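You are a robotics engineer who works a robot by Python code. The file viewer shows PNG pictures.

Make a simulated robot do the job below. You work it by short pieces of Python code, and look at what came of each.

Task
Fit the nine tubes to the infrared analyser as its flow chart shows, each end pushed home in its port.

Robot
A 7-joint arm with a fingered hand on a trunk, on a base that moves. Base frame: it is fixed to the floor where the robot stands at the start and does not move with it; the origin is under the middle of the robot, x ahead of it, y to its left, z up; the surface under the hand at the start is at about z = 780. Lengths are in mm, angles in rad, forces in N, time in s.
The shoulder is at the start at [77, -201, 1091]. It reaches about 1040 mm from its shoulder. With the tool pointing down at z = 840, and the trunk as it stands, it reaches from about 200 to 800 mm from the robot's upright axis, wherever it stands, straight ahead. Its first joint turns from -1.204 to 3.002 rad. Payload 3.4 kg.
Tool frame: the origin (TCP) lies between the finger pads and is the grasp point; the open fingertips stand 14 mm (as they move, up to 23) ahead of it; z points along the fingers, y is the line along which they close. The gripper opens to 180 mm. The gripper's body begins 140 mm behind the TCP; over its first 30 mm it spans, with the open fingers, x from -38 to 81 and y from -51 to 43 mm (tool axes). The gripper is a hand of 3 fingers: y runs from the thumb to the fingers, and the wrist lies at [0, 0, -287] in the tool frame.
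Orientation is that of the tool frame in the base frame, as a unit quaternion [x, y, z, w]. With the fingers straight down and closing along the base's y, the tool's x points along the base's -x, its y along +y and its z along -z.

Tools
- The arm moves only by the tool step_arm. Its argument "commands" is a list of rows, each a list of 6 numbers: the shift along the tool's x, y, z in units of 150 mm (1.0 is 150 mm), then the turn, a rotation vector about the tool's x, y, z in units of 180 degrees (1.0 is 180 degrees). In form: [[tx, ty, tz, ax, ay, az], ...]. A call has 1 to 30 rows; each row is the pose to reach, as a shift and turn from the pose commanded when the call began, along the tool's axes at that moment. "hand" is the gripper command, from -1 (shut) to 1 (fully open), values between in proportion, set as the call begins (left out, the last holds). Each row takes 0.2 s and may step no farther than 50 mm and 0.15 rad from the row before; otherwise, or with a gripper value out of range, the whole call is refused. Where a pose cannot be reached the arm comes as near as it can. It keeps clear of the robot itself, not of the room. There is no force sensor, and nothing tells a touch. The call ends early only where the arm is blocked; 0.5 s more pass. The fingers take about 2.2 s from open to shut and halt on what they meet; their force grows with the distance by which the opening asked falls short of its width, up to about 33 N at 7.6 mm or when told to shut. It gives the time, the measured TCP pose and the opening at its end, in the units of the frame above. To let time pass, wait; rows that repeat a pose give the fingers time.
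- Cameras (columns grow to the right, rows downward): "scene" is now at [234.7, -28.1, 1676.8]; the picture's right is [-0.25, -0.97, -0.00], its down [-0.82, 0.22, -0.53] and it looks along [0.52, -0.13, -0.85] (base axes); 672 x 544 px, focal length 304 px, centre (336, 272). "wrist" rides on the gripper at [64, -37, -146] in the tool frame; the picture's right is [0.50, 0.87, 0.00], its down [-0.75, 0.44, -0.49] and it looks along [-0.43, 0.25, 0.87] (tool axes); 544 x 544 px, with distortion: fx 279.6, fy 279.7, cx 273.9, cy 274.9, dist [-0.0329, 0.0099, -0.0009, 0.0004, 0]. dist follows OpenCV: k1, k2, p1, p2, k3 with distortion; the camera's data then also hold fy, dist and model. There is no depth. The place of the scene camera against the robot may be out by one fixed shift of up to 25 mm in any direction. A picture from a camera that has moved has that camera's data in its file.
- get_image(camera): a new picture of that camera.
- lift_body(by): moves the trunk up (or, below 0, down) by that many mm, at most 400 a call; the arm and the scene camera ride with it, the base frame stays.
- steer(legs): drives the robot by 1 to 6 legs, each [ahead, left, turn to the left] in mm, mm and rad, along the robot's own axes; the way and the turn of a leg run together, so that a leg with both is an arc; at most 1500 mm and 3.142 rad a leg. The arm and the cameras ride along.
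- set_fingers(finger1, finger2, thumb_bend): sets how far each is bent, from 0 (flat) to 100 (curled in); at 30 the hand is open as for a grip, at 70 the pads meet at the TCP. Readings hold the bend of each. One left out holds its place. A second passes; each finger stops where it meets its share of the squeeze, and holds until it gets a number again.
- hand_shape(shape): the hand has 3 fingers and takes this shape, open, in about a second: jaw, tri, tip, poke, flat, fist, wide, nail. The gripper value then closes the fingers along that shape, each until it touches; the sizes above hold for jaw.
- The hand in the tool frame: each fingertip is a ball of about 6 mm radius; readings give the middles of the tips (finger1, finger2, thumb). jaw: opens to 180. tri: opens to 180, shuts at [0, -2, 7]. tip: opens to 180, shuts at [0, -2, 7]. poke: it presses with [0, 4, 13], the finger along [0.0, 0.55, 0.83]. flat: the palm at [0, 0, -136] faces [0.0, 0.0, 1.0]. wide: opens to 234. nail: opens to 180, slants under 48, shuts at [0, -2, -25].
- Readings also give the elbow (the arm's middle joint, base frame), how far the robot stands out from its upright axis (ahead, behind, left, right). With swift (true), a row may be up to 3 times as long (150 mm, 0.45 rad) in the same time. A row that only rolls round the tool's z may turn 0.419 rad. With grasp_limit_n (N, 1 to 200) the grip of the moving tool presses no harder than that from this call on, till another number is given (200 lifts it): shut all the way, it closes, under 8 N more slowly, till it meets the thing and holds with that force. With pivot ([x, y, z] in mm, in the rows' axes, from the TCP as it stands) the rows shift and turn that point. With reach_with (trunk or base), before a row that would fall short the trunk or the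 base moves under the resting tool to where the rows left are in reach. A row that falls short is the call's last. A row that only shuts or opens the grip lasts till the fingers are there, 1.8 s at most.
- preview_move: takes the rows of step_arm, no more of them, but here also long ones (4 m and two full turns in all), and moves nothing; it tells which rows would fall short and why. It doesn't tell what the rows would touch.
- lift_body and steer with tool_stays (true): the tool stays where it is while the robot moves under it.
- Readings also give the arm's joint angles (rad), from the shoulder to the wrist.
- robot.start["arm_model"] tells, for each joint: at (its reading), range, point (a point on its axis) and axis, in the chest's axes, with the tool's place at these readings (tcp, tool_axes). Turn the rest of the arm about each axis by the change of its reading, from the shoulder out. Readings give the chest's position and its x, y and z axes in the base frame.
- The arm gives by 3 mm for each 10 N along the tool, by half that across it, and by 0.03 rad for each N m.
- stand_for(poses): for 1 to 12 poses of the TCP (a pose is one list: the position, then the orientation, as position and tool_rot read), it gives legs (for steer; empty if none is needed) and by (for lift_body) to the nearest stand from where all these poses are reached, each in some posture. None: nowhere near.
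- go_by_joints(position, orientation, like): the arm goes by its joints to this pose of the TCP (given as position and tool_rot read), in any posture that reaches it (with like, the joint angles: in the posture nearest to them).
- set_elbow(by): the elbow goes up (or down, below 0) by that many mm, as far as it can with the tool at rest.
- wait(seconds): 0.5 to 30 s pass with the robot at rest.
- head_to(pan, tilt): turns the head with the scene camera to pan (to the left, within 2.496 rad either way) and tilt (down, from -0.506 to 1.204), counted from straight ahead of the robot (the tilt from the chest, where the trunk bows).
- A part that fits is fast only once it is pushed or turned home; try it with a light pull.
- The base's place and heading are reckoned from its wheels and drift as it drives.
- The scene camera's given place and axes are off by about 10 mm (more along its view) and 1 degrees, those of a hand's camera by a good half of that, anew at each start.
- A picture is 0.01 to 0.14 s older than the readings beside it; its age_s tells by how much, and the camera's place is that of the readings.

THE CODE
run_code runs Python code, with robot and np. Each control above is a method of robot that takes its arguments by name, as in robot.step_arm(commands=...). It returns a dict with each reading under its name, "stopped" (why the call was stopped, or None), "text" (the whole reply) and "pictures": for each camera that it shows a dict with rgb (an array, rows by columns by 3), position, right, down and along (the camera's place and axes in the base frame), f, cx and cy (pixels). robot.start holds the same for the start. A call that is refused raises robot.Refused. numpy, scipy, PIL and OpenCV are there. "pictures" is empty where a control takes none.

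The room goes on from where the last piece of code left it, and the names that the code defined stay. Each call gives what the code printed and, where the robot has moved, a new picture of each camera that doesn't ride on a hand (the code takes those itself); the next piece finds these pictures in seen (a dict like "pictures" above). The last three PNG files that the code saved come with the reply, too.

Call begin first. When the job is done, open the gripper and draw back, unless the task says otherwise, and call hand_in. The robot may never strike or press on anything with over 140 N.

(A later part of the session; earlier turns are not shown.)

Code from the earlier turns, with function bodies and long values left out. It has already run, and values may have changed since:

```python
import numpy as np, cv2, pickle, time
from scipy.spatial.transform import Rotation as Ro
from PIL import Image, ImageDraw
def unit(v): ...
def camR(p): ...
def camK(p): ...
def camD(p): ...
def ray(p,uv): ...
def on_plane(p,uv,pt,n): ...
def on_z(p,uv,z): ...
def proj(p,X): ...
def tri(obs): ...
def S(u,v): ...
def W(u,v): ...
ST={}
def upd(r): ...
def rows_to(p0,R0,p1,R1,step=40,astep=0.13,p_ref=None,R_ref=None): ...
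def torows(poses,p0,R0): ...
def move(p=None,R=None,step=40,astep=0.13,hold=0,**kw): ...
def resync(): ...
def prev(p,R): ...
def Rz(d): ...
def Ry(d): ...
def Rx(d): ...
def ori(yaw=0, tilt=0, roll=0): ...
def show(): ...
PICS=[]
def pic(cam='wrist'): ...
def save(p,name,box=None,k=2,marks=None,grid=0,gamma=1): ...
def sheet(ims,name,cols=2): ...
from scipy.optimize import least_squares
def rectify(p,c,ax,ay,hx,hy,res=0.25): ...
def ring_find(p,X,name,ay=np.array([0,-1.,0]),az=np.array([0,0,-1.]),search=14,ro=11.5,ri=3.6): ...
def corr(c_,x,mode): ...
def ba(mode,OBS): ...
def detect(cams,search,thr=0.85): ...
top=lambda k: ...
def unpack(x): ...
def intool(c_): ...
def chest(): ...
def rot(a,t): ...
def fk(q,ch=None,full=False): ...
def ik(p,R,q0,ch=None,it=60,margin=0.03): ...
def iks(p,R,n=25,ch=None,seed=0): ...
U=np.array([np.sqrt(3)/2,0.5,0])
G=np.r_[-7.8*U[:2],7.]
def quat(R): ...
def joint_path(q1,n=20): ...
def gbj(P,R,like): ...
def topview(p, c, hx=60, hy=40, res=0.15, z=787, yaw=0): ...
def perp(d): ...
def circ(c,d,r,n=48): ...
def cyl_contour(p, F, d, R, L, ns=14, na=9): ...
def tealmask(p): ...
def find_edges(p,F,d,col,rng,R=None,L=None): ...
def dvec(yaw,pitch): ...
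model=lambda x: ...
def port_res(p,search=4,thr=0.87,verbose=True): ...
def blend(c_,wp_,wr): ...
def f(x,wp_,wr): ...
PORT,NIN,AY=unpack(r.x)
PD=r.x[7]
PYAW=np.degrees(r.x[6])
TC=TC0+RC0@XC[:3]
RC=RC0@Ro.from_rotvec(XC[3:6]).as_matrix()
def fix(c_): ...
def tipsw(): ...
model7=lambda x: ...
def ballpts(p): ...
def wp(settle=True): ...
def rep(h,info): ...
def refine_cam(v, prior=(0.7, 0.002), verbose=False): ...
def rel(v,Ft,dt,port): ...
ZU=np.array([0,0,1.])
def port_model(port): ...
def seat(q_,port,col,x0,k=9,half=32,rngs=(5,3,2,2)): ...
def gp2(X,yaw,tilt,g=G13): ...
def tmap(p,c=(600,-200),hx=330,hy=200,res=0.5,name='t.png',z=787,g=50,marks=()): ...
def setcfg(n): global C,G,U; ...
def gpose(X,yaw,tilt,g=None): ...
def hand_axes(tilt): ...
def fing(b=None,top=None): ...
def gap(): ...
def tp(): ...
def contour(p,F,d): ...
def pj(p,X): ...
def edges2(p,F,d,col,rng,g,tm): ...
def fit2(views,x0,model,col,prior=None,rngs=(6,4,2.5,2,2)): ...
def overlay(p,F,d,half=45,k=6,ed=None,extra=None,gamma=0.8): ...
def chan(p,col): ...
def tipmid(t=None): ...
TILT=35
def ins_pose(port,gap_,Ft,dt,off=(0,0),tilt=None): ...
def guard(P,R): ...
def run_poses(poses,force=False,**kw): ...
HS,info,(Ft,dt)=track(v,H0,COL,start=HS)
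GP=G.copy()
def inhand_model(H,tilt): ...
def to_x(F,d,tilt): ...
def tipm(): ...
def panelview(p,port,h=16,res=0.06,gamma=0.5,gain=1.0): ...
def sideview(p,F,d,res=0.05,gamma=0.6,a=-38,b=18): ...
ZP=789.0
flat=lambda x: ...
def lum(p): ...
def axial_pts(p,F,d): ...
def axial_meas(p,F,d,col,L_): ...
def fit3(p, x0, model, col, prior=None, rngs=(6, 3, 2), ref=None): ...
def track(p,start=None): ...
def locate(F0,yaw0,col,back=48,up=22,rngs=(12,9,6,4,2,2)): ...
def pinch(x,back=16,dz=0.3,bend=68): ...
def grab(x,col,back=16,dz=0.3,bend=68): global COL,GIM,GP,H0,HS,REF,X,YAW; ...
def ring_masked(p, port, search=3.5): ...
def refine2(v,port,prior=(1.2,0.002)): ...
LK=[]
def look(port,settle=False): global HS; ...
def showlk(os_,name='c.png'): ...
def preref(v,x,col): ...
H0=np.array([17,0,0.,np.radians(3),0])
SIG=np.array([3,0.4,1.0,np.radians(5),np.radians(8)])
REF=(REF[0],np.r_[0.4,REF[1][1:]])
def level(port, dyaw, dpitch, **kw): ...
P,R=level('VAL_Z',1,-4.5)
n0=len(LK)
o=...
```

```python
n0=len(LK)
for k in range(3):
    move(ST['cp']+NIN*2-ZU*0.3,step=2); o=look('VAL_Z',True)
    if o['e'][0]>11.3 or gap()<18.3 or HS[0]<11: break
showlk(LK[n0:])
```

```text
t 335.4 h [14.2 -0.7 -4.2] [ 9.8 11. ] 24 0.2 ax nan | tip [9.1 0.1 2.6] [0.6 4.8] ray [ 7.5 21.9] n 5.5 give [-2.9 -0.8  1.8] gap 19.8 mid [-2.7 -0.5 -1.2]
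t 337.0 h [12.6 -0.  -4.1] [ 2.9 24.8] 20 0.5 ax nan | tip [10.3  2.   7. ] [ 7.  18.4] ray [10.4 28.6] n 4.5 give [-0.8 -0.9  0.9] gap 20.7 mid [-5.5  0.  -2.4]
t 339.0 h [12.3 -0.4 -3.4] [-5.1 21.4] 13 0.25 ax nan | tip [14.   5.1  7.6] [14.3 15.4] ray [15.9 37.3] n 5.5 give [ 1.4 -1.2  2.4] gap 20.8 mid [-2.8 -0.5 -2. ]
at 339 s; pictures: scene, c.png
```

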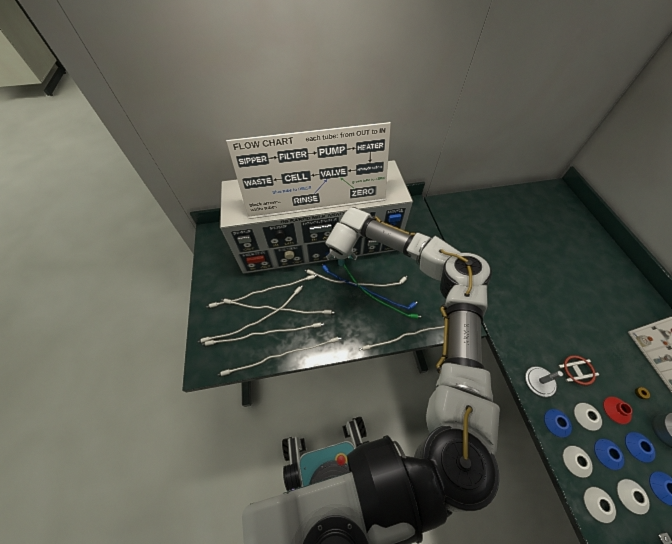

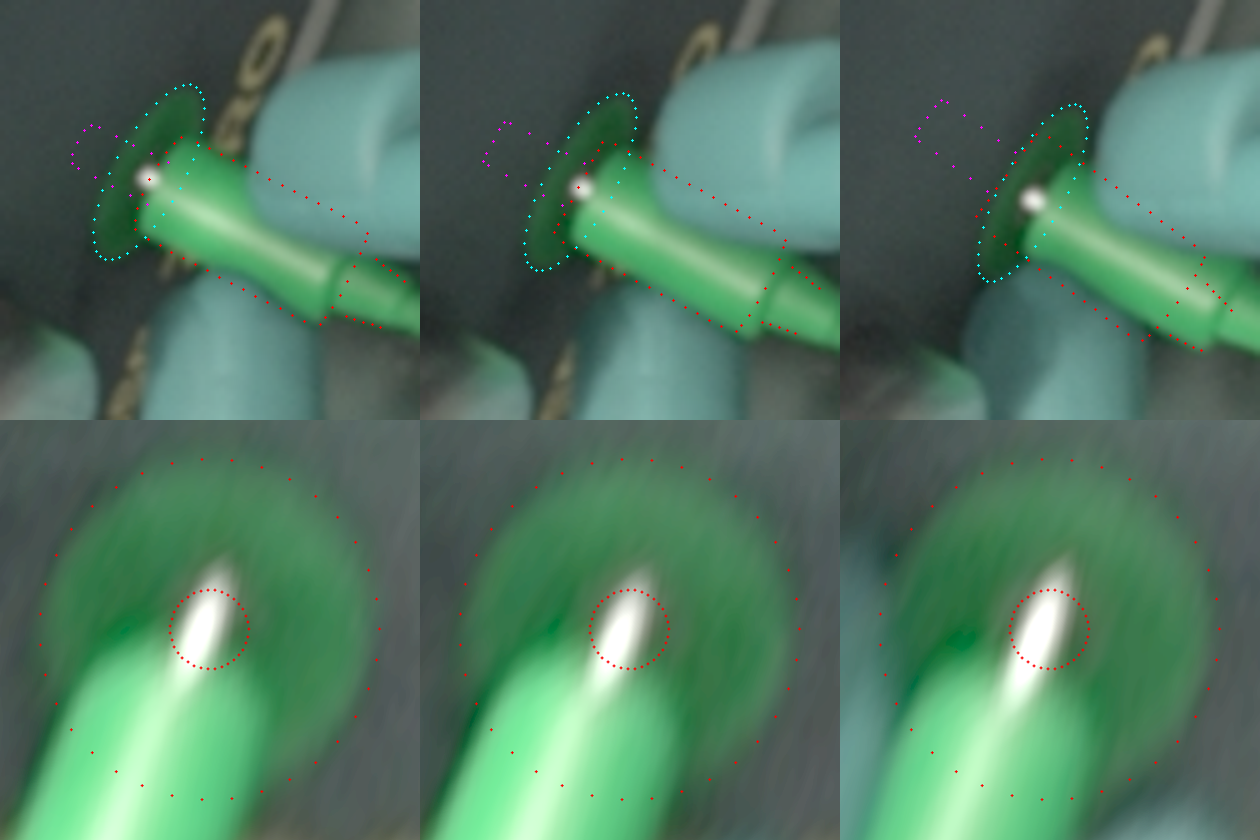

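```python
fing(63); move(ST['cp']-NIN*20,step=10)
def seatfit(views,port,col,x0=3,rngs=(6,4,2,2)):
    m=port_model(port)
    x_,info=fit2(views,[x0,0,0,0,0],m,col,prior=lambda x:np.r_[(x[0]-x0)/10,x[1]/0.1,x[2]/0.1,x[3]/0.4,x[4]/0.4],rngs=rngs)
    print('seat',port,'gap %.1f'%x_[0],'yaw,pitch',np.degrees(x_[1:3]).round(1),'off',x_[3:].round(1),info['n'],round(info['med'],2))
    return x_,m(x_)[:2],info
Xp=PORT['VAL_Z']; views=[]
for X_,yw,tl in [(Xp-NIN*55+ZU*12,PYAW,35),(Xp-NIN*50-AY*10+ZU*30,PYAW+25,45),(Xp-NIN*70-AY*20+ZU*25,PYAW-25,50)]:
    P,R=gpose(X_,yw,tl); move(P,R,step=20,astep=0.1); views.append(refine2(wp(),'VAL_Z')[0])
x_,(Fw,dw),info=seatfit(views,'VAL_Z','g')
sheet([overlay(q_,Fw,dw,half=42,k=7,gamma=0.6,extra=circ(Xp,NIN,12.7,36)) for q_ in views],'c.png',3)
```

```text
seat VAL_Z gap 2.7 yaw,pitch [0.  4.5] off [-0.6  0. ] 121 0.36
at 349 s; pictures: scene, c.png
```

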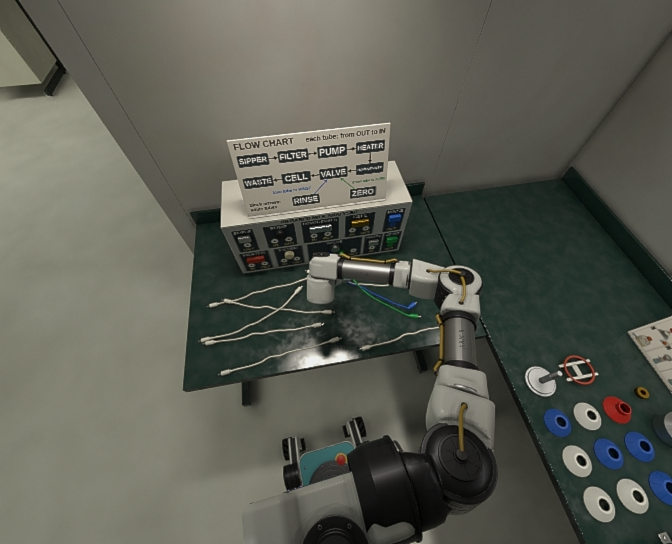

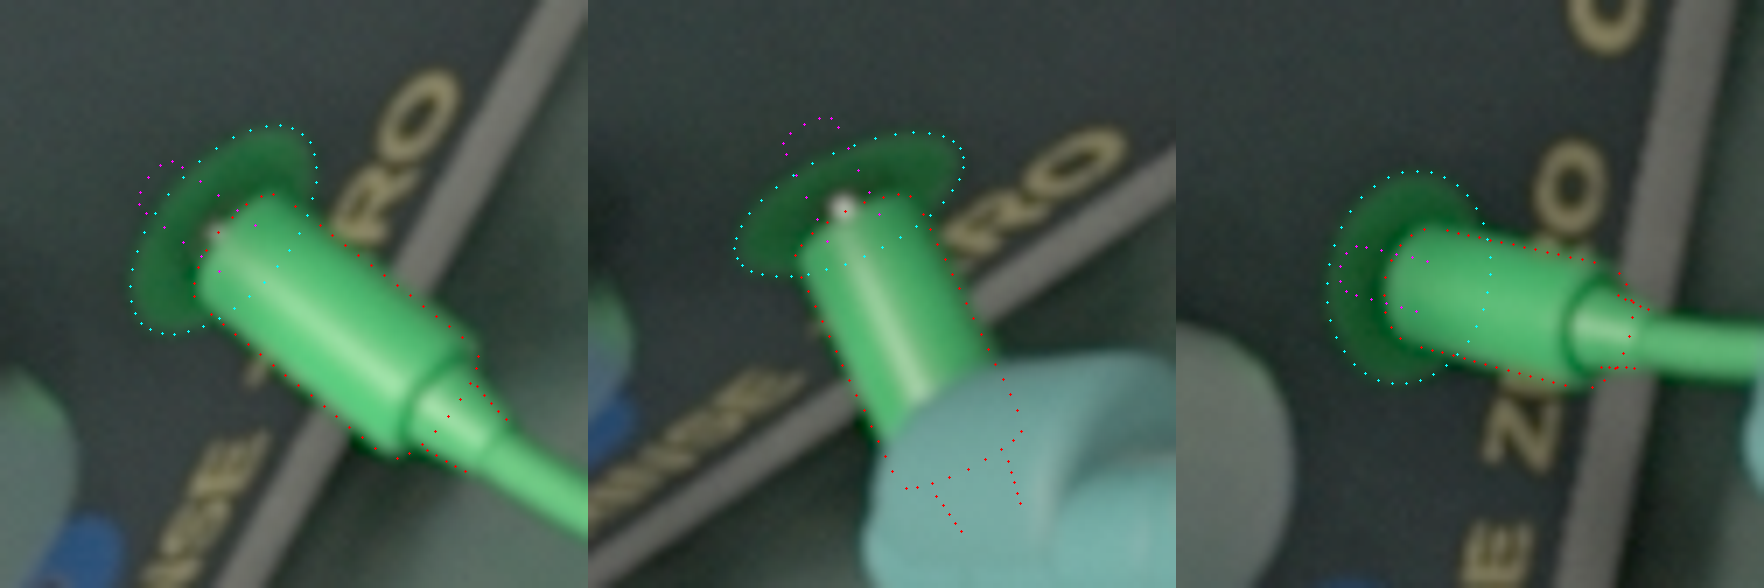

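```python
G68=np.r_[-5.6*U[:2],7.]
def look2(port,col,x0,settle=True):
    v2,n=refine2(wp(settle),port,prior=(2,0.003)); x_,(Fw,dw),info=seatfit([v2],port,col,x0=x0,rngs=(5,3,2))
    cv=lambda P:np.array([P@NIN,P@AY,P[2]]).round(1)
    gw=v2['tp']+v2['tR']@tipm()-PORT[port]; give=v2['tp']-ST['cp']
    print('    t',ST['r']['t'],'tips',cv(gw),'give',cv(give),'read',cv(ST['p']-ST['cp']),'gap',round(gap(),1),ST['r']['fingertips'][:2])
    o=dict(v=v2,Ft=v2['tR'].T@(Fw-v2['tp']),dt=v2['tR'].T@dw,x=x_,port=port); LK.append(o); return o
move(*gpose(Xp-NIN*60+ZU*15,PYAW,35,G68),step=20,astep=0.1)
move(*gpose(Xp-NIN*39-ZU*2.5,PYAW,35,G68),step=8); fing(68)
n0=len(LK); o=look2('VAL_Z','g',2.8)
move(*gpose(Xp-NIN*34-ZU*0.5,PYAW,35,G68),step=3); o=look2('VAL_Z','g',2.8)
for k in range(2):
    move(ST['cp']+NIN*3,step=3); o=look2('VAL_Z','g',2.8)
showlk(LK[n0:])
```

```text
seat VAL_Z gap 3.4 yaw,pitch [0.8 0.5] off [-0.1  0. ] 39 0.29
    t 353.7 tips [-38.3  -0.4  -2.3] give [ 0.4 -0.6 -0.2] read [-0.2 -0.4 -0.2] gap 19.4 [[9.9, 5.0, 7.2], [-9.5, 5.2, 6.5]]
seat VAL_Z gap 3.6 yaw,pitch [ 1.5 -0.7] off [-0.3  0.1] 33 0.36
    t 355.1 tips [-32.8  -0.8  -1.1] give [ 1.1 -1.  -0.4] read [ 1.4 -0.4  0.4] gap 19.6 [[10.0, 5.9, 7.9], [-9.5, 5.2, 6.5]]
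seat VAL_Z gap -0.3 yaw,pitch [-0.7 -0.7] off [-0.8  0. ] 25 0.23
    t 356.5 tips [-30.   -1.6  -0.5] give [ 0.6 -1.1 -0.5] read [ 0.1 -1.   0.2] gap 19.6 [[9.3, 5.2, 6.6], [-10.3, 4.8, 7.1]]
seat VAL_Z gap -0.7 yaw,pitch [ 0.2 -0.4] off [-0.6  0.1] 25 0.22
    t 358.4 tips [-28.4  -0.4  -2.5] give [-0.1 -1.2  0. ] read [-1.  -0.2  1.3] gap 20.9 [[11.2, 7.5, 9.4], [-9.6, 6.5, 7.6]]
at 358 s; pictures: scene, c.png
```

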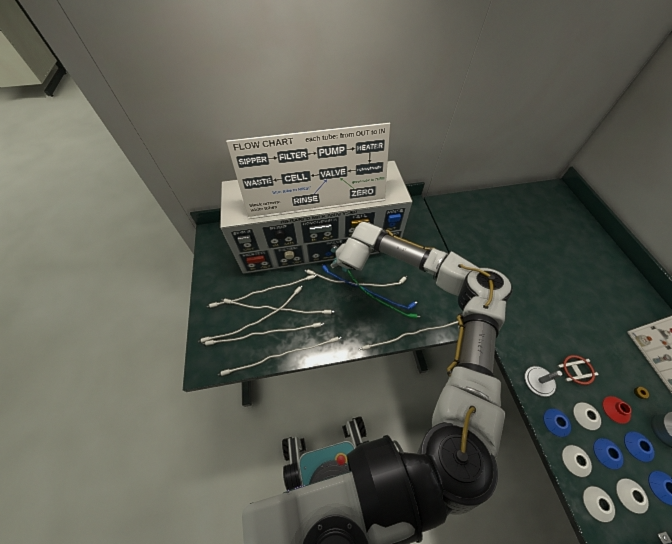

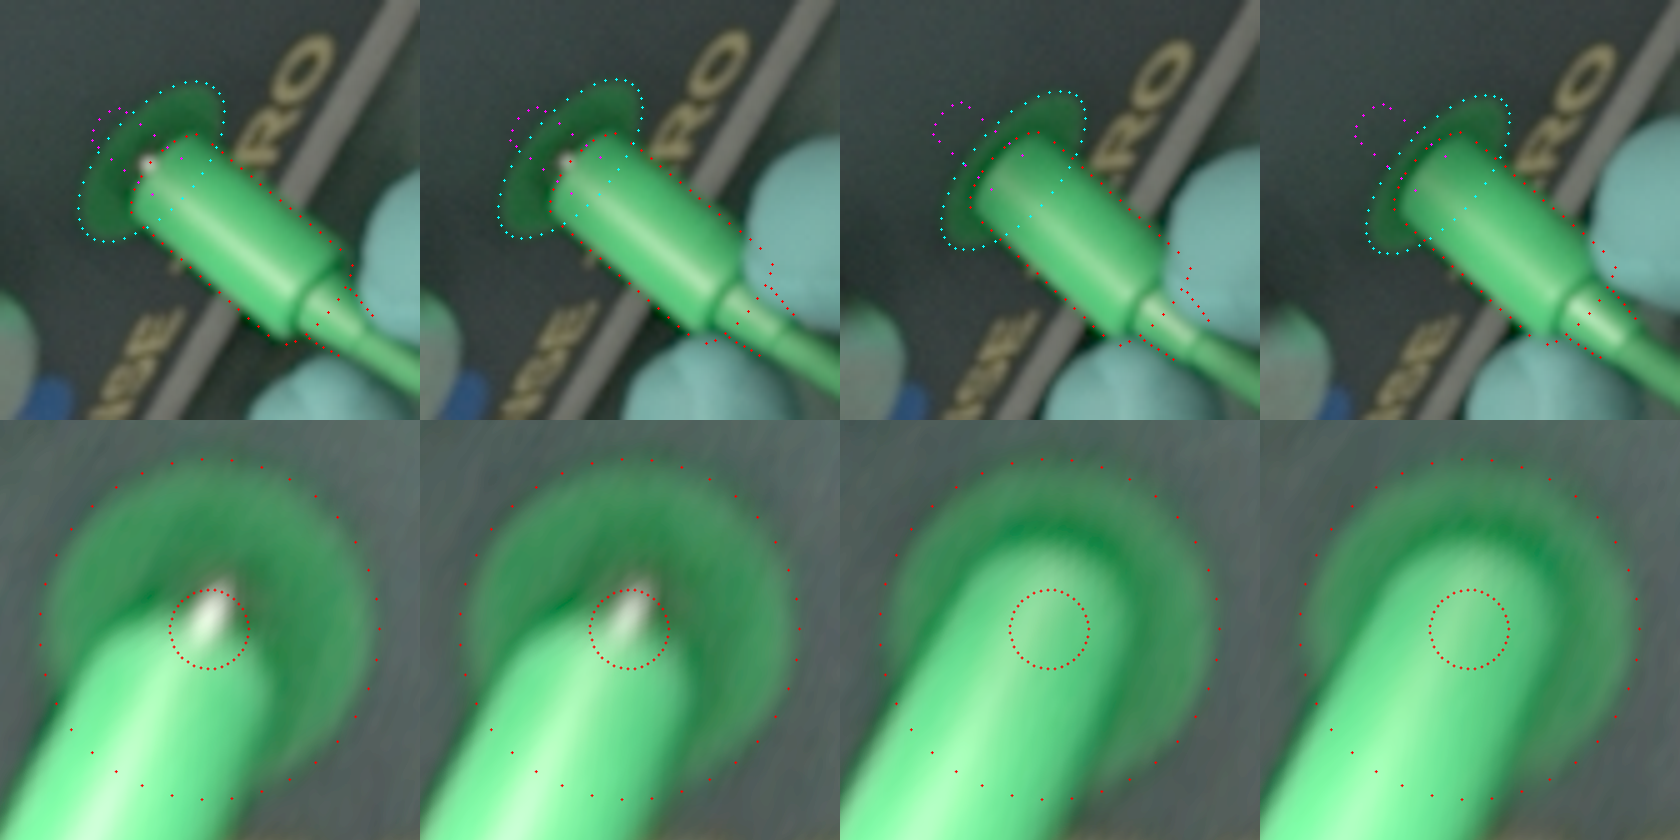

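```python
n0=len(LK)
move(ST['cp']+NIN*2,step=2); o=look2('VAL_Z','g',0)
move(ST['cp']-NIN*7,step=4); fing(63); move(*gpose(Xp-NIN*17,PYAW,35),step=6); fing(67); o=look2('VAL_Z','g',0)
move(ST['cp']-NIN*3,step=1.5); o=look2('VAL_Z','g',0)
fing(63); move(*gpose(Xp-NIN*48+ZU*8,PYAW,35),step=10); o=look2('VAL_Z','g',0)
showlk(LK[n0:])
```

```text
seat VAL_Z gap -3.0 yaw,pitch [-1.2  1.4] off [-0.5  0.1] 30 0.21
    t 359.8 tips [-27.4  -2.7  -5. ] give [ 0.2 -0.4 -2.8] read [ 0.8 -0.5 -3.6] gap 18.5 [[6.5, 10.4, 6.3], [-11.1, 5.3, 8.8]]
seat VAL_Z gap -2.3 yaw,pitch [-0.2  1.6] off [-0.4  0.1] 30 0.28
    t 365.4 tips [-16.5  -0.7  -0.5] give [ 0.4 -0.7 -1. ] read [ 1.  -0.3 -0.7] gap 23.4 [[11.7, 7.1, 6.7], [-11.7, 6.3, 6.6]]
seat VAL_Z gap -2.2 yaw,pitch [0.4 0.9] off [-0.5  0.1] 28 0.21
    t 366.7 tips [-18.1  -0.5   0.3] give [ 1.1 -0.4 -0.9] read [ 0.7 -1.5  0.9] gap 23.6 [[11.7, 6.2, 7.7], [-11.8, 5.1, 5.4]]
seat VAL_Z gap -3.5 yaw,pitch [-0.5  1. ] off [-0.7  0. ] 34 0.2
    t 370.1 tips [-50.9   0.3   4.4] give [ 0.5 -0.4 -1.2] read [-0.6 -0.3 -1. ] gap 38.4 [[19.9, 11.1, 6.8], [-18.5, 11.2, 7.2]]
at 370 s; pictures: scene, c.png
```

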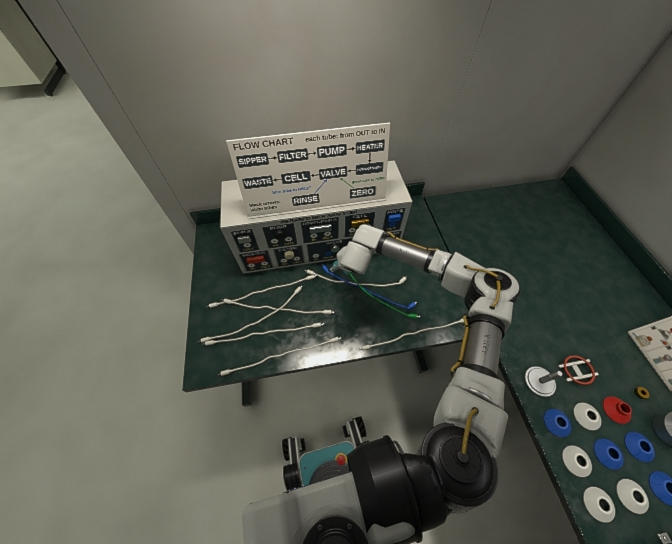

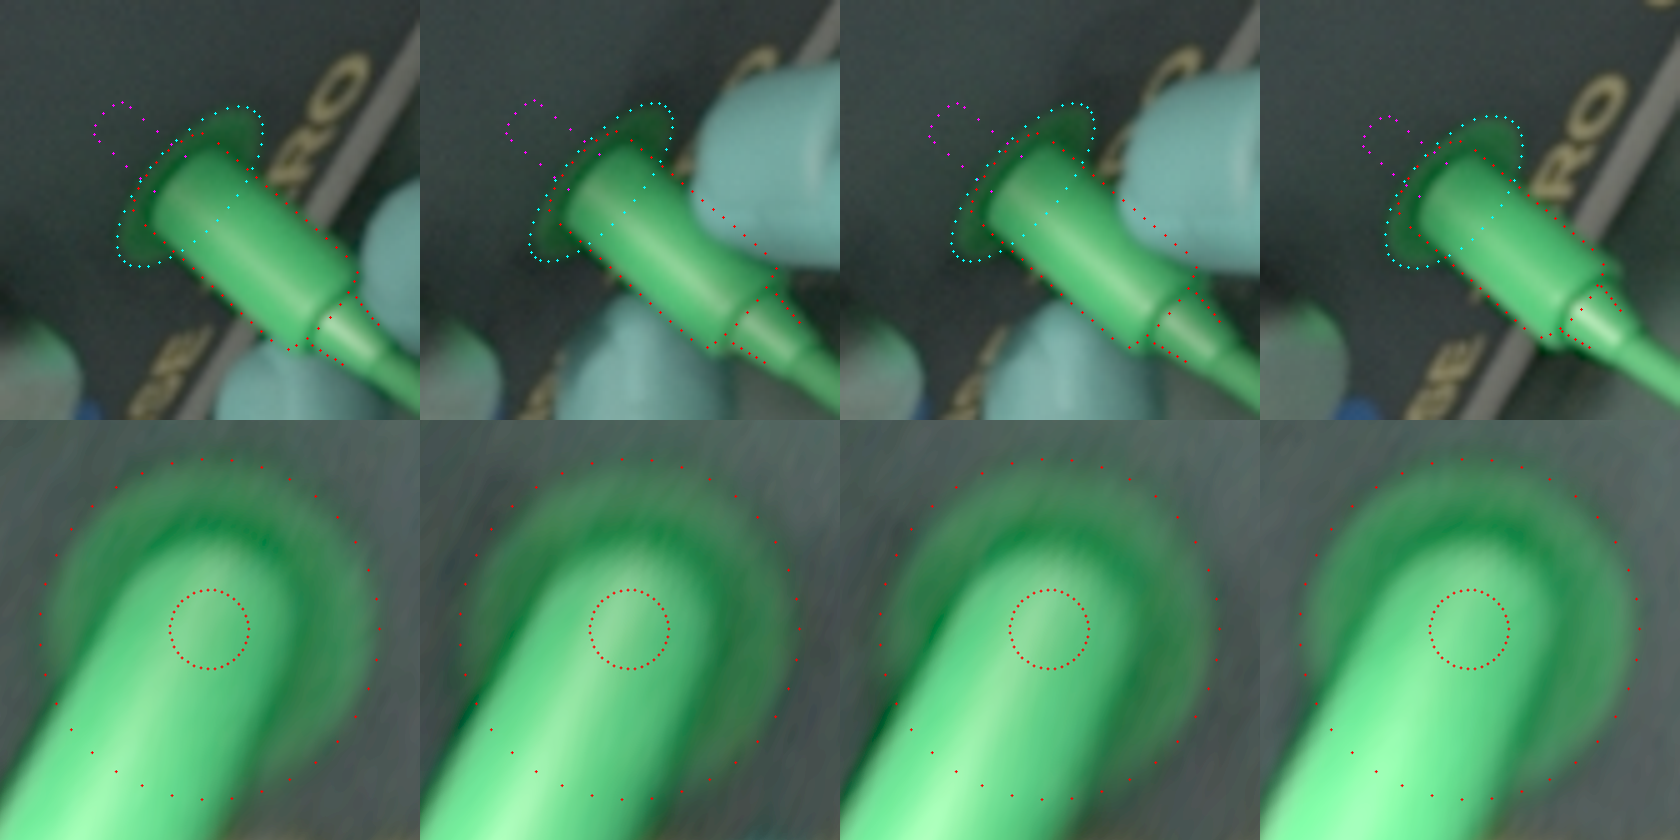

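```python
def prevw(poses):
    r=robot.preview_move(commands=torows(poses,ST['cp'],ST['cR'])); return r['text'].split('\nfingertips')[0]
def gpath(X0,y0,X1,y1,t0=None,t1=None,step=30,ys=7.0,g=None):
    t0=TILT if t0 is None else t0; t1=TILT if t1 is None else t1
    X0=np.array(X0,float);X1=np.array(X1,float)
    n=max(1,int(np.ceil(np.linalg.norm(X1-X0)/step)),int(np.ceil(np.hypot(y1-y0,t1-t0)/ys)))
    return [gpose(X0+(X1-X0)*k/n,y0+(y1-y0)*k/n,t0+(t1-t0)*k/n,g) for k in range(1,n+1)]
def cur():
    R=ST['cR']; X=ST['cp']+R@G; u=R@U; lat=np.cross(R[:,2],u); f=np.cross(lat,ZU); f*=np.sign(f@(u+R[:,2]))
    return X,np.degrees(np.arctan2(f[1],f[0])),np.degrees(np.arctan2(R[:,2]@unit(f),-R[2,2]))
def goto(X,yaw,tilt=None,step=35,ys=7.5,check=True):
    X0,y0,t0=cur(); tilt=TILT if tilt is None else tilt
    if y0>170 and yaw<0: y0-=360
    if y0<-170 and yaw>0: y0+=360
    ps=gpath(X0,y0,X,yaw,t0,tilt,step,ys); ps=rows_to(ST['cp'],ST['cR'],*ps[0],step=45,astep=0.145)+ps[1:]
    if check:
        sub=ps[::-1][::max(1,len(ps)//10)][::-1]; t=prevw(sub)
        if not t.startswith('every'): print('PREVIEW',t); return False
    return run_poses(ps)
print(cur())
goto([640,-260,900],PYAW); print(goto([540,-350,900],-70)); show(); v=wp(); tmap(v,(560,-400),250,200)
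```

```text
(array([ 715.99 , -224.384,  838.326]), np.float64(-4.270557849285628), np.float64(35.00000000000001))
True
p [ 539.7 -352.   909.2] z [ 0.194 -0.54  -0.819] w 50.0 bend [63.0, 63.0, 100.0] tips [[19.9, 11.1, 6.8], [-18.5, 11.2, 7.2], [-0.6, 52.8, -37.8]] q [1.438, 0.92, -1.503, 1.838, -2.22, 1.855, 2.072] elbow [286.7, -488.7, 1199.6] t 373.6
at 374 s; pictures: scene, t.png
```

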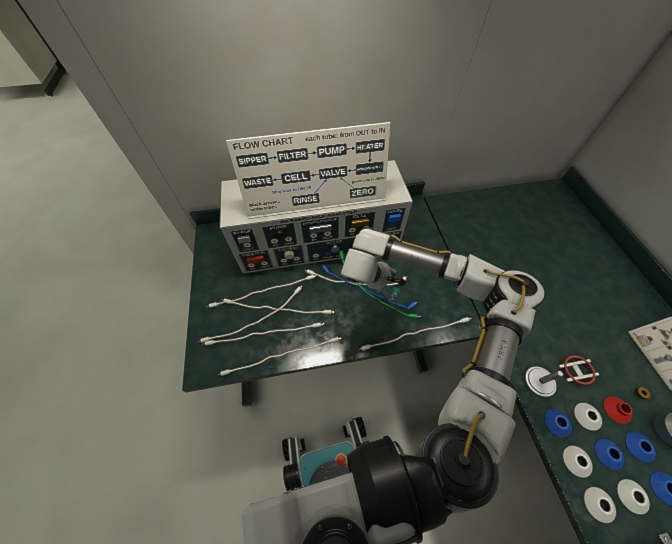

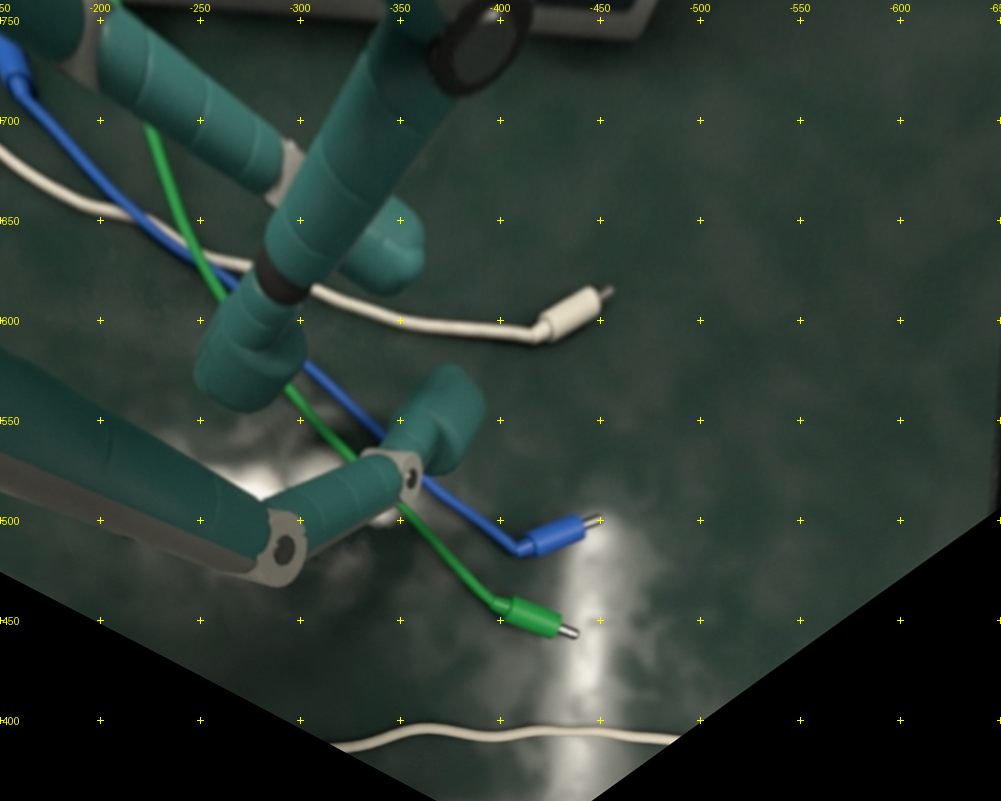

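```python
X0,y0,t0=cur()
ps=gpath(X0,y0,[461,-384,811],-108,step=100,ys=20); print(prevw(ps))
ps2=ps+gpath([461,-384,811],-108,[451,-415,789],-108,step=100)+gpath([451,-415,840],-108,[700,-425,840],-4,step=100,ys=20); print(prevw(ps2))
```

```text
every row is in reach
every row is in reach
at 374 s; pictures: scene
```

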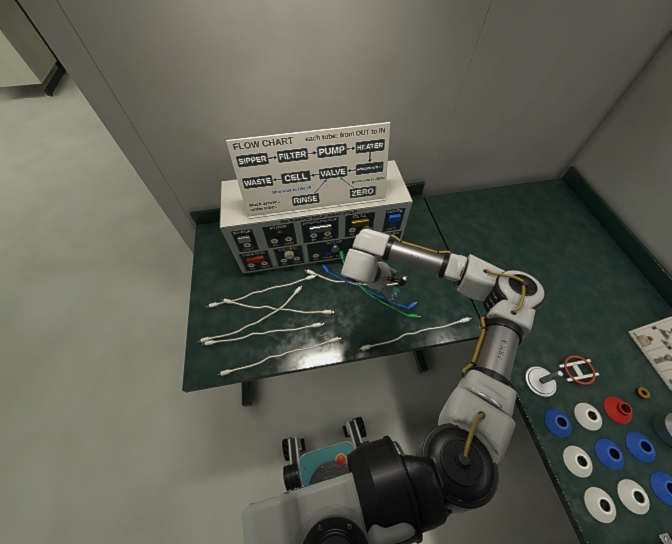

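```python
lib8=r'''
def locate(F0,yaw0,col,back=48,up=22,rngs=(12,9,6,4,2,2)):
    d=dvec(np.radians(yaw0),0); X=np.array([F0[0],F0[1],ZP])-back*d+[0,0,up]
    X0,y0,_=cur()
    if X0[2]>X[2]+30 or np.linalg.norm((X-X0)[:2])>40:
        if not goto([X[0],X[1],max(X0[2]-20,X[2]+35)],yaw0): raise Exception('move')
    if not goto(X,yaw0,step=20): raise Exception('move')
    v=wp(); best=None
    for df in (0,-7,7):
        x0=[F0[0]+df*d[0],F0[1]+df*d[1],np.radians(yaw0)]
        x,info=fit2([v],x0,flat,col,rngs=rngs); sc=info['n']-25*info['med']
        if best is None or sc>best[0]: best=(sc,x,info)
        if info['n']>=46 and info['med']<0.3: break
    _,x,info=best; print('loc',x[:2].round(1),round(np.degrees(x[2]),1),info['n'],round(info['med'],2),info['tags'])
    overlay(v,*flat(x)[:2],half=60,k=3.5,ed=info['ed'][0]).save('loc.png') if not(info['n']>=42 and info['med']<0.4) else None
    return x,v,info
def grab(x,col,back=16,dz=-0.4,bend=68,zp=None):
    global H0,HS,COL,GP,REF,GV,SIG
    zp=ZP if zp is None else zp
    yaw=np.degrees(x[2]); d=dvec(x[2],0); X=np.array([x[0],x[1],zp])-back*d
    if ST['r']['bend'][0]<62.5 or ST['r']['bend'][0]>63.5: fing(63)
    move(*gpose(X+[0,0,18],yaw,TILT)); move(*gpose(X+[0,0,2.6],yaw,TILT),step=10)
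    fing(65); move(*gpose(X+[0,0,dz+0.8],yaw,TILT)); v=wp()
    fl=lambda x:(np.array([x[0],x[1],zp]),dvec(x[2],0))
    xf,info=fit3(v,x,fl,col,rngs=(5,3,2,2)); REF=(info['res'][0],np.r_[0.4,np.clip(info['res'][1][1:],-1,1)])
    tm=v['tp']+v['tR']@tipm(); Fw,dw=fl(xf); lat=np.cross(ZU,dw); off=(Fw-tm)@lat
    print(' pre: z',round(tm[2],1),'lat',round(off,1),'back',round((Fw-tm)@dw,1),'n',info['n'],round(info['med'],2),'ref',info['res'][1].round(1))
    if info['n']<28: raise Exception('plug not seen between the tips')
    move(ST['cp']+lat*off*0.7+ZU*np.clip(zp+dz-0.8-tm[2],-1.5,1)*0.7)
    fing(bend); g=wp(); GP=tipm(); COL=col; GV=g
    H0=np.array([back+1.,0,-0.8,0,0]); HS=H0.copy(); SIG=np.array([4,0.4,1.0,np.radians(5),np.radians(8)])
    m=inhand_model(None,TILT); HS,info=fit3(intool(g),H0,m,col,prior=lambda x:(x-H0)/SIG*0.4,ref=REF,rngs=(9,6,4,2,2))
    print(' shut',ST['r']['fingertips'][:2],round(gap(),1),tipsw()[:2,2].round(1)); rep(HS,info)
    return m(HS)
def carry(port,Ft,dt,via=(),gap_=26,step=25,ys=6.5):
    X0,y0,t0=cur(); ps=[]
    P,R=ins_pose(port,gap_,Ft,dt); Xe=P+R@G
    pts=[X0]+[np.array(v_,float) for v_ in via]+[Xe-NIN*22+ZU*2]
    L=np.r_[0,np.cumsum([np.linalg.norm(pts[i+1]-pts[i]) for i in range(len(pts)-1)])]
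    l0=L[1] if len(via) else 0
    fr=np.clip((L-l0)/(L[-1]-l0),0,1); ye=PYAW-np.degrees(HS[3])
    for i in range(len(pts)-1):
        ps+=gpath(pts[i],y0+(ye-y0)*fr[i],pts[i+1],y0+(ye-y0)*fr[i+1],step=step if i else min(step,12),ys=ys)
    ps+=rows_to(*ps[-1],P,R,step=12,astep=0.08)
    t=prevw(ps[::-1][::max(1,len(ps)//12)][::-1])
    if not t.startswith('every'): print('PREVIEW',t); return False
    return run_poses(ps)
def aim(port,o,tip,k=0.7):
    P,R=ins_pose(port,12-tip,o['Ft'],o['dt']); gv=o['give']
    return P-k*(AY*gv[1]+ZU*gv[2])-0.5*NIN*gv[0],R
def held(o): return o['info']['n']>=18 and gap()>18 and HS[0]>11 and abs(HS[4])<np.radians(24)
def enter(port,tries=3):
    o=look(port,True)
    if not held(o): print('not held'); return False
    move(*aim(port,o,-3.5),step=6,astep=0.08); o=look(port,True)
    for t in range(tries):
        if not held(o): print('not held'); return False
        e=o['e'] if t==0 else np.r_[o['e'][0],0,0]; e0=o['e'][0]
        move(ST['cp']-AY*e[1]-ZU*e[2]+NIN*(-1.5-e0),step=3)
        move(ST['cp']+NIN*4.5,step=1.5); o=look(port,True)
        if o['e'][0]>2.0: print('entered'); return True
        print('stalled; correcting by',-o['hit'].round(1)); hit=np.clip(o['hit']-[0.3,0.8],-3,3)
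        move(ST['cp']-NIN*6.5,step=3); move(ST['cp']-AY*hit[0]-ZU*hit[1]); o=look(port,True)
    return False
'''
open('lib8.py','w').write(lib8); exec(lib8)
x,v,info=locate([446,-430],-108,'g'); assert info['n']>=42 and info['med']<0.4
Ft,dt=grab(x,'g')
n0=len(LK); X0=cur()[0]
if carry('ZERO_O',Ft,dt,via=[X0+[25,12,15],[560,-410,840]]):
    ok=enter('ZERO_O'); showlk(LK[n0:][-4:])
```

```text
loc [ 447.5 -425.9] -110.4 51 0.16 [[28, 9, 4, 10]]
 pre: z 786.9 lat 0.9 back 18.4 n 44 0.28 ref [ 1.   0.5 -0.2 -0.5 -0.2]
 shut [[10.6, 5.6, 5.9], [-11.9, 4.8, 7.7]] 22.6 [791.3 790.2]
  h [19.1 -0.4 -3.1] [-6.7  1.6] 33 0.35 [11, 9, 3, 10]
t 390.1 h [19.  -0.7 -3.3] [-5.5  4.9] 32 0.36 ax 0.3 | tip [-13.8  -0.7   0.9] [-1.2  3.8] ray [-15.9 -28.4] n 0 give [ 0.4 -0.3 -0.7] gap 19.7 mid [ 0.6 -1.  -0.3]
t 391.4 h [18.8 -0.9 -3. ] [-5.4  5.5] 31 0.22 ax nan | tip [-4.   1.2  0.8] [0.1 0.6] ray [-3.5 -9.2] n 0 give [-0.2  0.9 -0.4] gap 19.7 mid [ 0.6 -1.  -0.3]
t 393.6 h [18.7 -1.  -2.7] [-5.2  5.6] 30 0.27 ax nan | tip [ 3.7 -0.7  0. ] [-0.1  0.6] ray [3.8 9.3] n 0 give [ 0.6  0.2 -0.6] gap 19.7 mid [ 0.6 -1.  -0.3]
entered
at 394 s; pictures: scene, c.png
```

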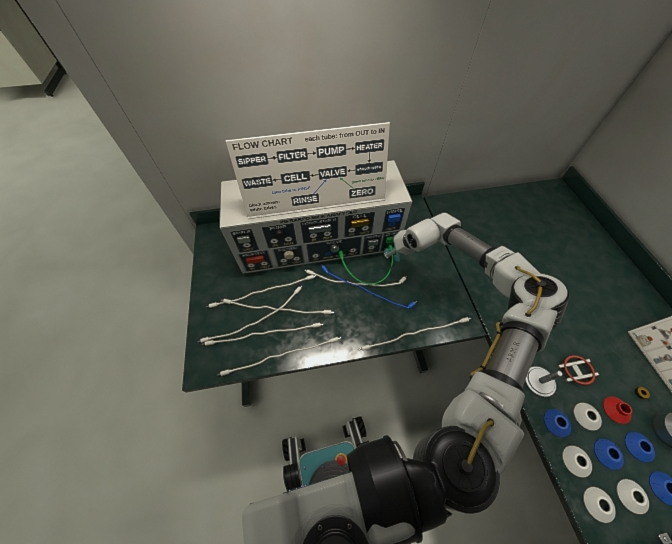

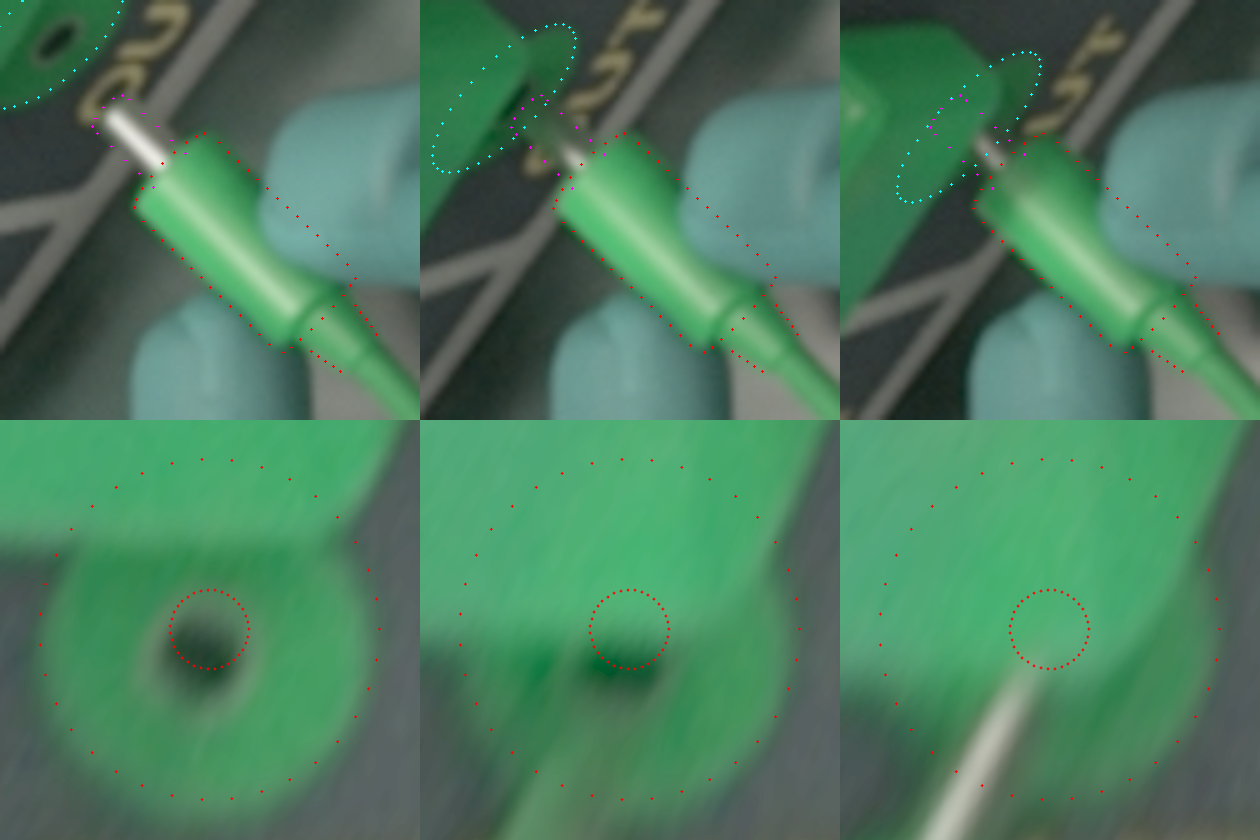

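```python
S0,S1,Z0,Z1,MR=-225,420,780,1050,0.25
cen=NIN*PD+AY*(S0+S1)/2+ZU*(Z0+Z1)/2
allw=[fix(p_) for p_ in PICS if p_['cam']=='wrist']
sel=[]
for p_ in allw:
    dist=PD-p_['position']@NIN
    if dist>130 and p_['along']@NIN>0.45 and not any(np.linalg.norm(p_['position']-q_['position'])<20 for q_ in sel): sel.append(p_)
print(len(sel))
stack=[];wts=[]
ss=np.arange(S0,S1+1e-6,MR); zz=np.arange(Z1,Z0-1e-6,-MR)
Gp=NIN*PD+AY*ss[None,::8,None]+ZU*zz[::8,None,None]
for p_ in sel:
    p2,n=refine_cam(p_,prior=(1,0.002))
    if n<4: continue
    im=rectify(p2,cen,AY,-ZU,(S1-S0)/2,(Z1-Z0)/2,MR)
    mk=dict(p2); tm=cv2.dilate(tealmask(p2),np.ones((9,9))); ok=((1-tm)*255).astype(np.uint8); ok[:2]=ok[-2:]=0; ok[:,:2]=ok[:,-2:]=0; mk['rgb']=ok
    okr=rectify(mk,cen,AY,-ZU,(S1-S0)/2,(Z1-Z0)/2,MR)>200
    rv=Gp-p2['position']; D_=np.linalg.norm(rv,axis=2); q_=(rv@NIN/D_)/D_*(rv@p2['along']/D_>0.5)
    wq=cv2.resize(q_.astype(np.float32),(im.shape[1],im.shape[0]))*okr
    g_=im.astype(np.float32).mean(2); ref_=np.percentile(g_[wq>0],80)
    stack.append((g_*90/ref_).astype(np.float32)); wts.append((wq*300)**3)
stack=np.array(stack); wts=np.array(wts,np.float32); print(stack.shape)
idx=np.argsort(stack,0); sw=np.cumsum(np.take_along_axis(wts,idx,0),0); k=(sw<sw[-1]/2).sum(0).clip(0,len(stack)-1)
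MOS=np.take_along_axis(np.take_along_axis(stack,idx,0),k[None],0)[0]; del stack,wts,idx,sw
Image.fromarray(np.clip(MOS*1.6,0,255).astype(np.uint8)).resize((1290,540)).save('c.png')
```

```text
20
(20, 1081, 2581)
at 394 s; pictures: c.png
```

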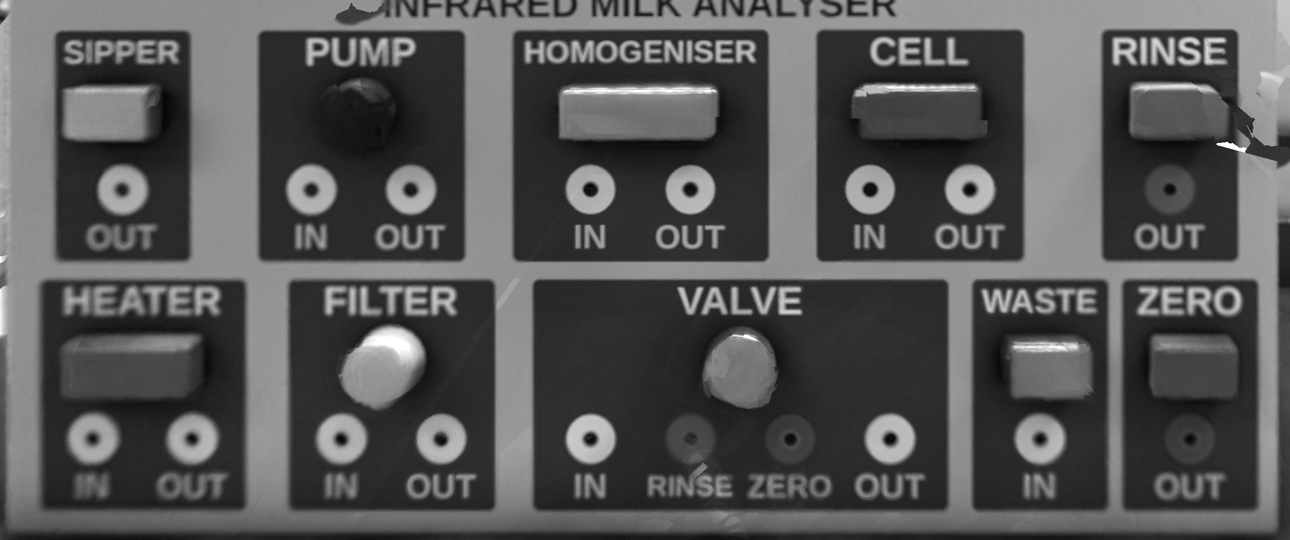

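```python
KN=[(-200,-140,975,1012),(-70,-20,968,1015),(48,140,975,1012),(195,275,975,1012),(335,425,968,1015),(-200,-118,845,887),(-60,-8,843,892),(122,168,843,890),(272,326,845,887),(345,400,845,887)]
mask=np.full(MOS.shape,255,np.uint8)
toij=lambda s,z:(int(round((s-S0)/MR)),int(round((Z1-z)/MR)))
for a_,b_,c_,d_ in KN: cv2.rectangle(mask,toij(a_-8,d_+8),toij(b_+8,c_-8),0,-1)
for k,X_ in PORT.items(): cv2.circle(mask,toij(X_@AY,X_[2]),int(17/MR),0,-1)
mask[:60]=0;mask[-45:]=0;mask[:,:60]=0;mask[:,-50:]=0
MB=cv2.GaussianBlur(MOS,(0,0),2)
cr=cv2.goodFeaturesToTrack(cv2.GaussianBlur(MOS,(0,0),5),220,0.02,52,mask=mask,blockSize=45)[:,0].astype(int); print(len(cr))
HP=36
FEAT=[(NIN*PD+AY*(S0+i*MR)+ZU*(Z1-j*MR),MB[j-HP:j+HP+1,i-HP:i+HP+1].copy()) for i,j in cr]
FX=np.array([f_[0] for f_ in FEAT])
def feat_obs(v,near=None,search=4,maxn=22):
    rv=FX-v['position']; D_=np.linalg.norm(rv,axis=1); vis=(rv@v['along']/D_>0.55)&(rv@NIN/D_>0.17)
    uv=pj(v,np.where(vis[:,None],FX,v['position']+v['along']*100)); vis&=(uv.min(1)>20)&(uv.max(1)<524)
    order=np.argsort(D_ if near is None else np.linalg.norm(FX-near,axis=1)); out=[]
    for i in order:
        if not vis[i]: continue
        im=rectify(v,FX[i],AY,-ZU,HP*MR+search,HP*MR+search,MR).astype(np.float32).mean(2)
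        M=cv2.matchTemplate(im,FEAT[i][1],cv2.TM_CCOEFF_NORMED); j,k=np.unravel_index(M.argmax(),M.shape)
        if M[j,k]>0.87 and 0<j<M.shape[0]-1 and 0<k<M.shape[1]-1:
            out.append((FX[i],proj(v,FX[i]+AY*(k*MR-search)-ZU*(j*MR-search)),M[j,k]))
            if len(out)>=maxn: break
    return out
def refine2(v,port,prior=(1.5,0.0025)):
    ob=feat_obs(v,PORT[port]); X_=[o[0] for o in ob]; uv=[o[1] for o in ob]
    sg=[0.3+np.linalg.norm(o[0]-PORT[port])/200 for o in ob]
    for k,(Y,u_) in port_res(v,verbose=False,thr=0.88).items(): X_.append(PORT[k]); uv.append(u_); sg.append(0.2+np.linalg.norm(PORT[k]-PORT[port])/250)
    if not X_: return v,0
    X_=np.array(X_); uv=np.array(uv); sg=np.array(sg)[:,None]
    def mk(x):
        d=dict(v); R=Ro.from_rotvec(x[3:]).as_matrix()@v['tR']; P=v['tp']+x[:3]
        d['tp'],d['tR']=P,R; d['position']=P+R@TC; d['right'],d['down'],d['along']=(R@RC).T; return d
    r=least_squares(lambda x:np.r_[((pj(mk(x),X_)-uv)/sg).ravel(),x[:3]/prior[0],x[3:]/prior[1]],np.zeros(6),loss='soft_l1',x_scale=[1,1,1,.003,.003,.003])
    d=mk(r.x); d['fitmed']=float(np.median(abs(pj(d,X_)-uv))); return d,len(X_)
ims=[]
for o in LK[-3:]+LK[2:5]:
    t0=time.time(); v2,n=refine2(fix(PICS[o['v']['id']]),o['port']); print(n,round(v2['fitmed'],2),rel(v2,o['Ft'],o['dt'],o['port'])[0],o['e'],round(time.time()-t0,2))
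    ims.append(panelview(v2,o['port'],h=32,res=0.16,gain=1.2))
sheet(ims,'c.png',3)
```

```text
112
22 0.11 [-13.223  -1.096   1.789] [-13.765  -0.73    0.94 ] 0.38
22 0.09 [-3.358  0.564  1.005] [-4.005  1.25   0.766] 0.58
22 0.11 [ 3.76  -0.994  0.619] [ 3.726 -0.689  0.026] 0.41
23 0.13 [-1.016 -0.94   1.532] [-0.827 -0.868  1.117] 0.35
23 0.09 [ 0.633 -0.7    1.237] [ 0.705 -0.615  1.126] 0.31
23 0.13 [ 2.891 -0.868 -0.121] [ 3.067 -0.918 -0.567] 0.28
at 394 s; pictures: c.png
```

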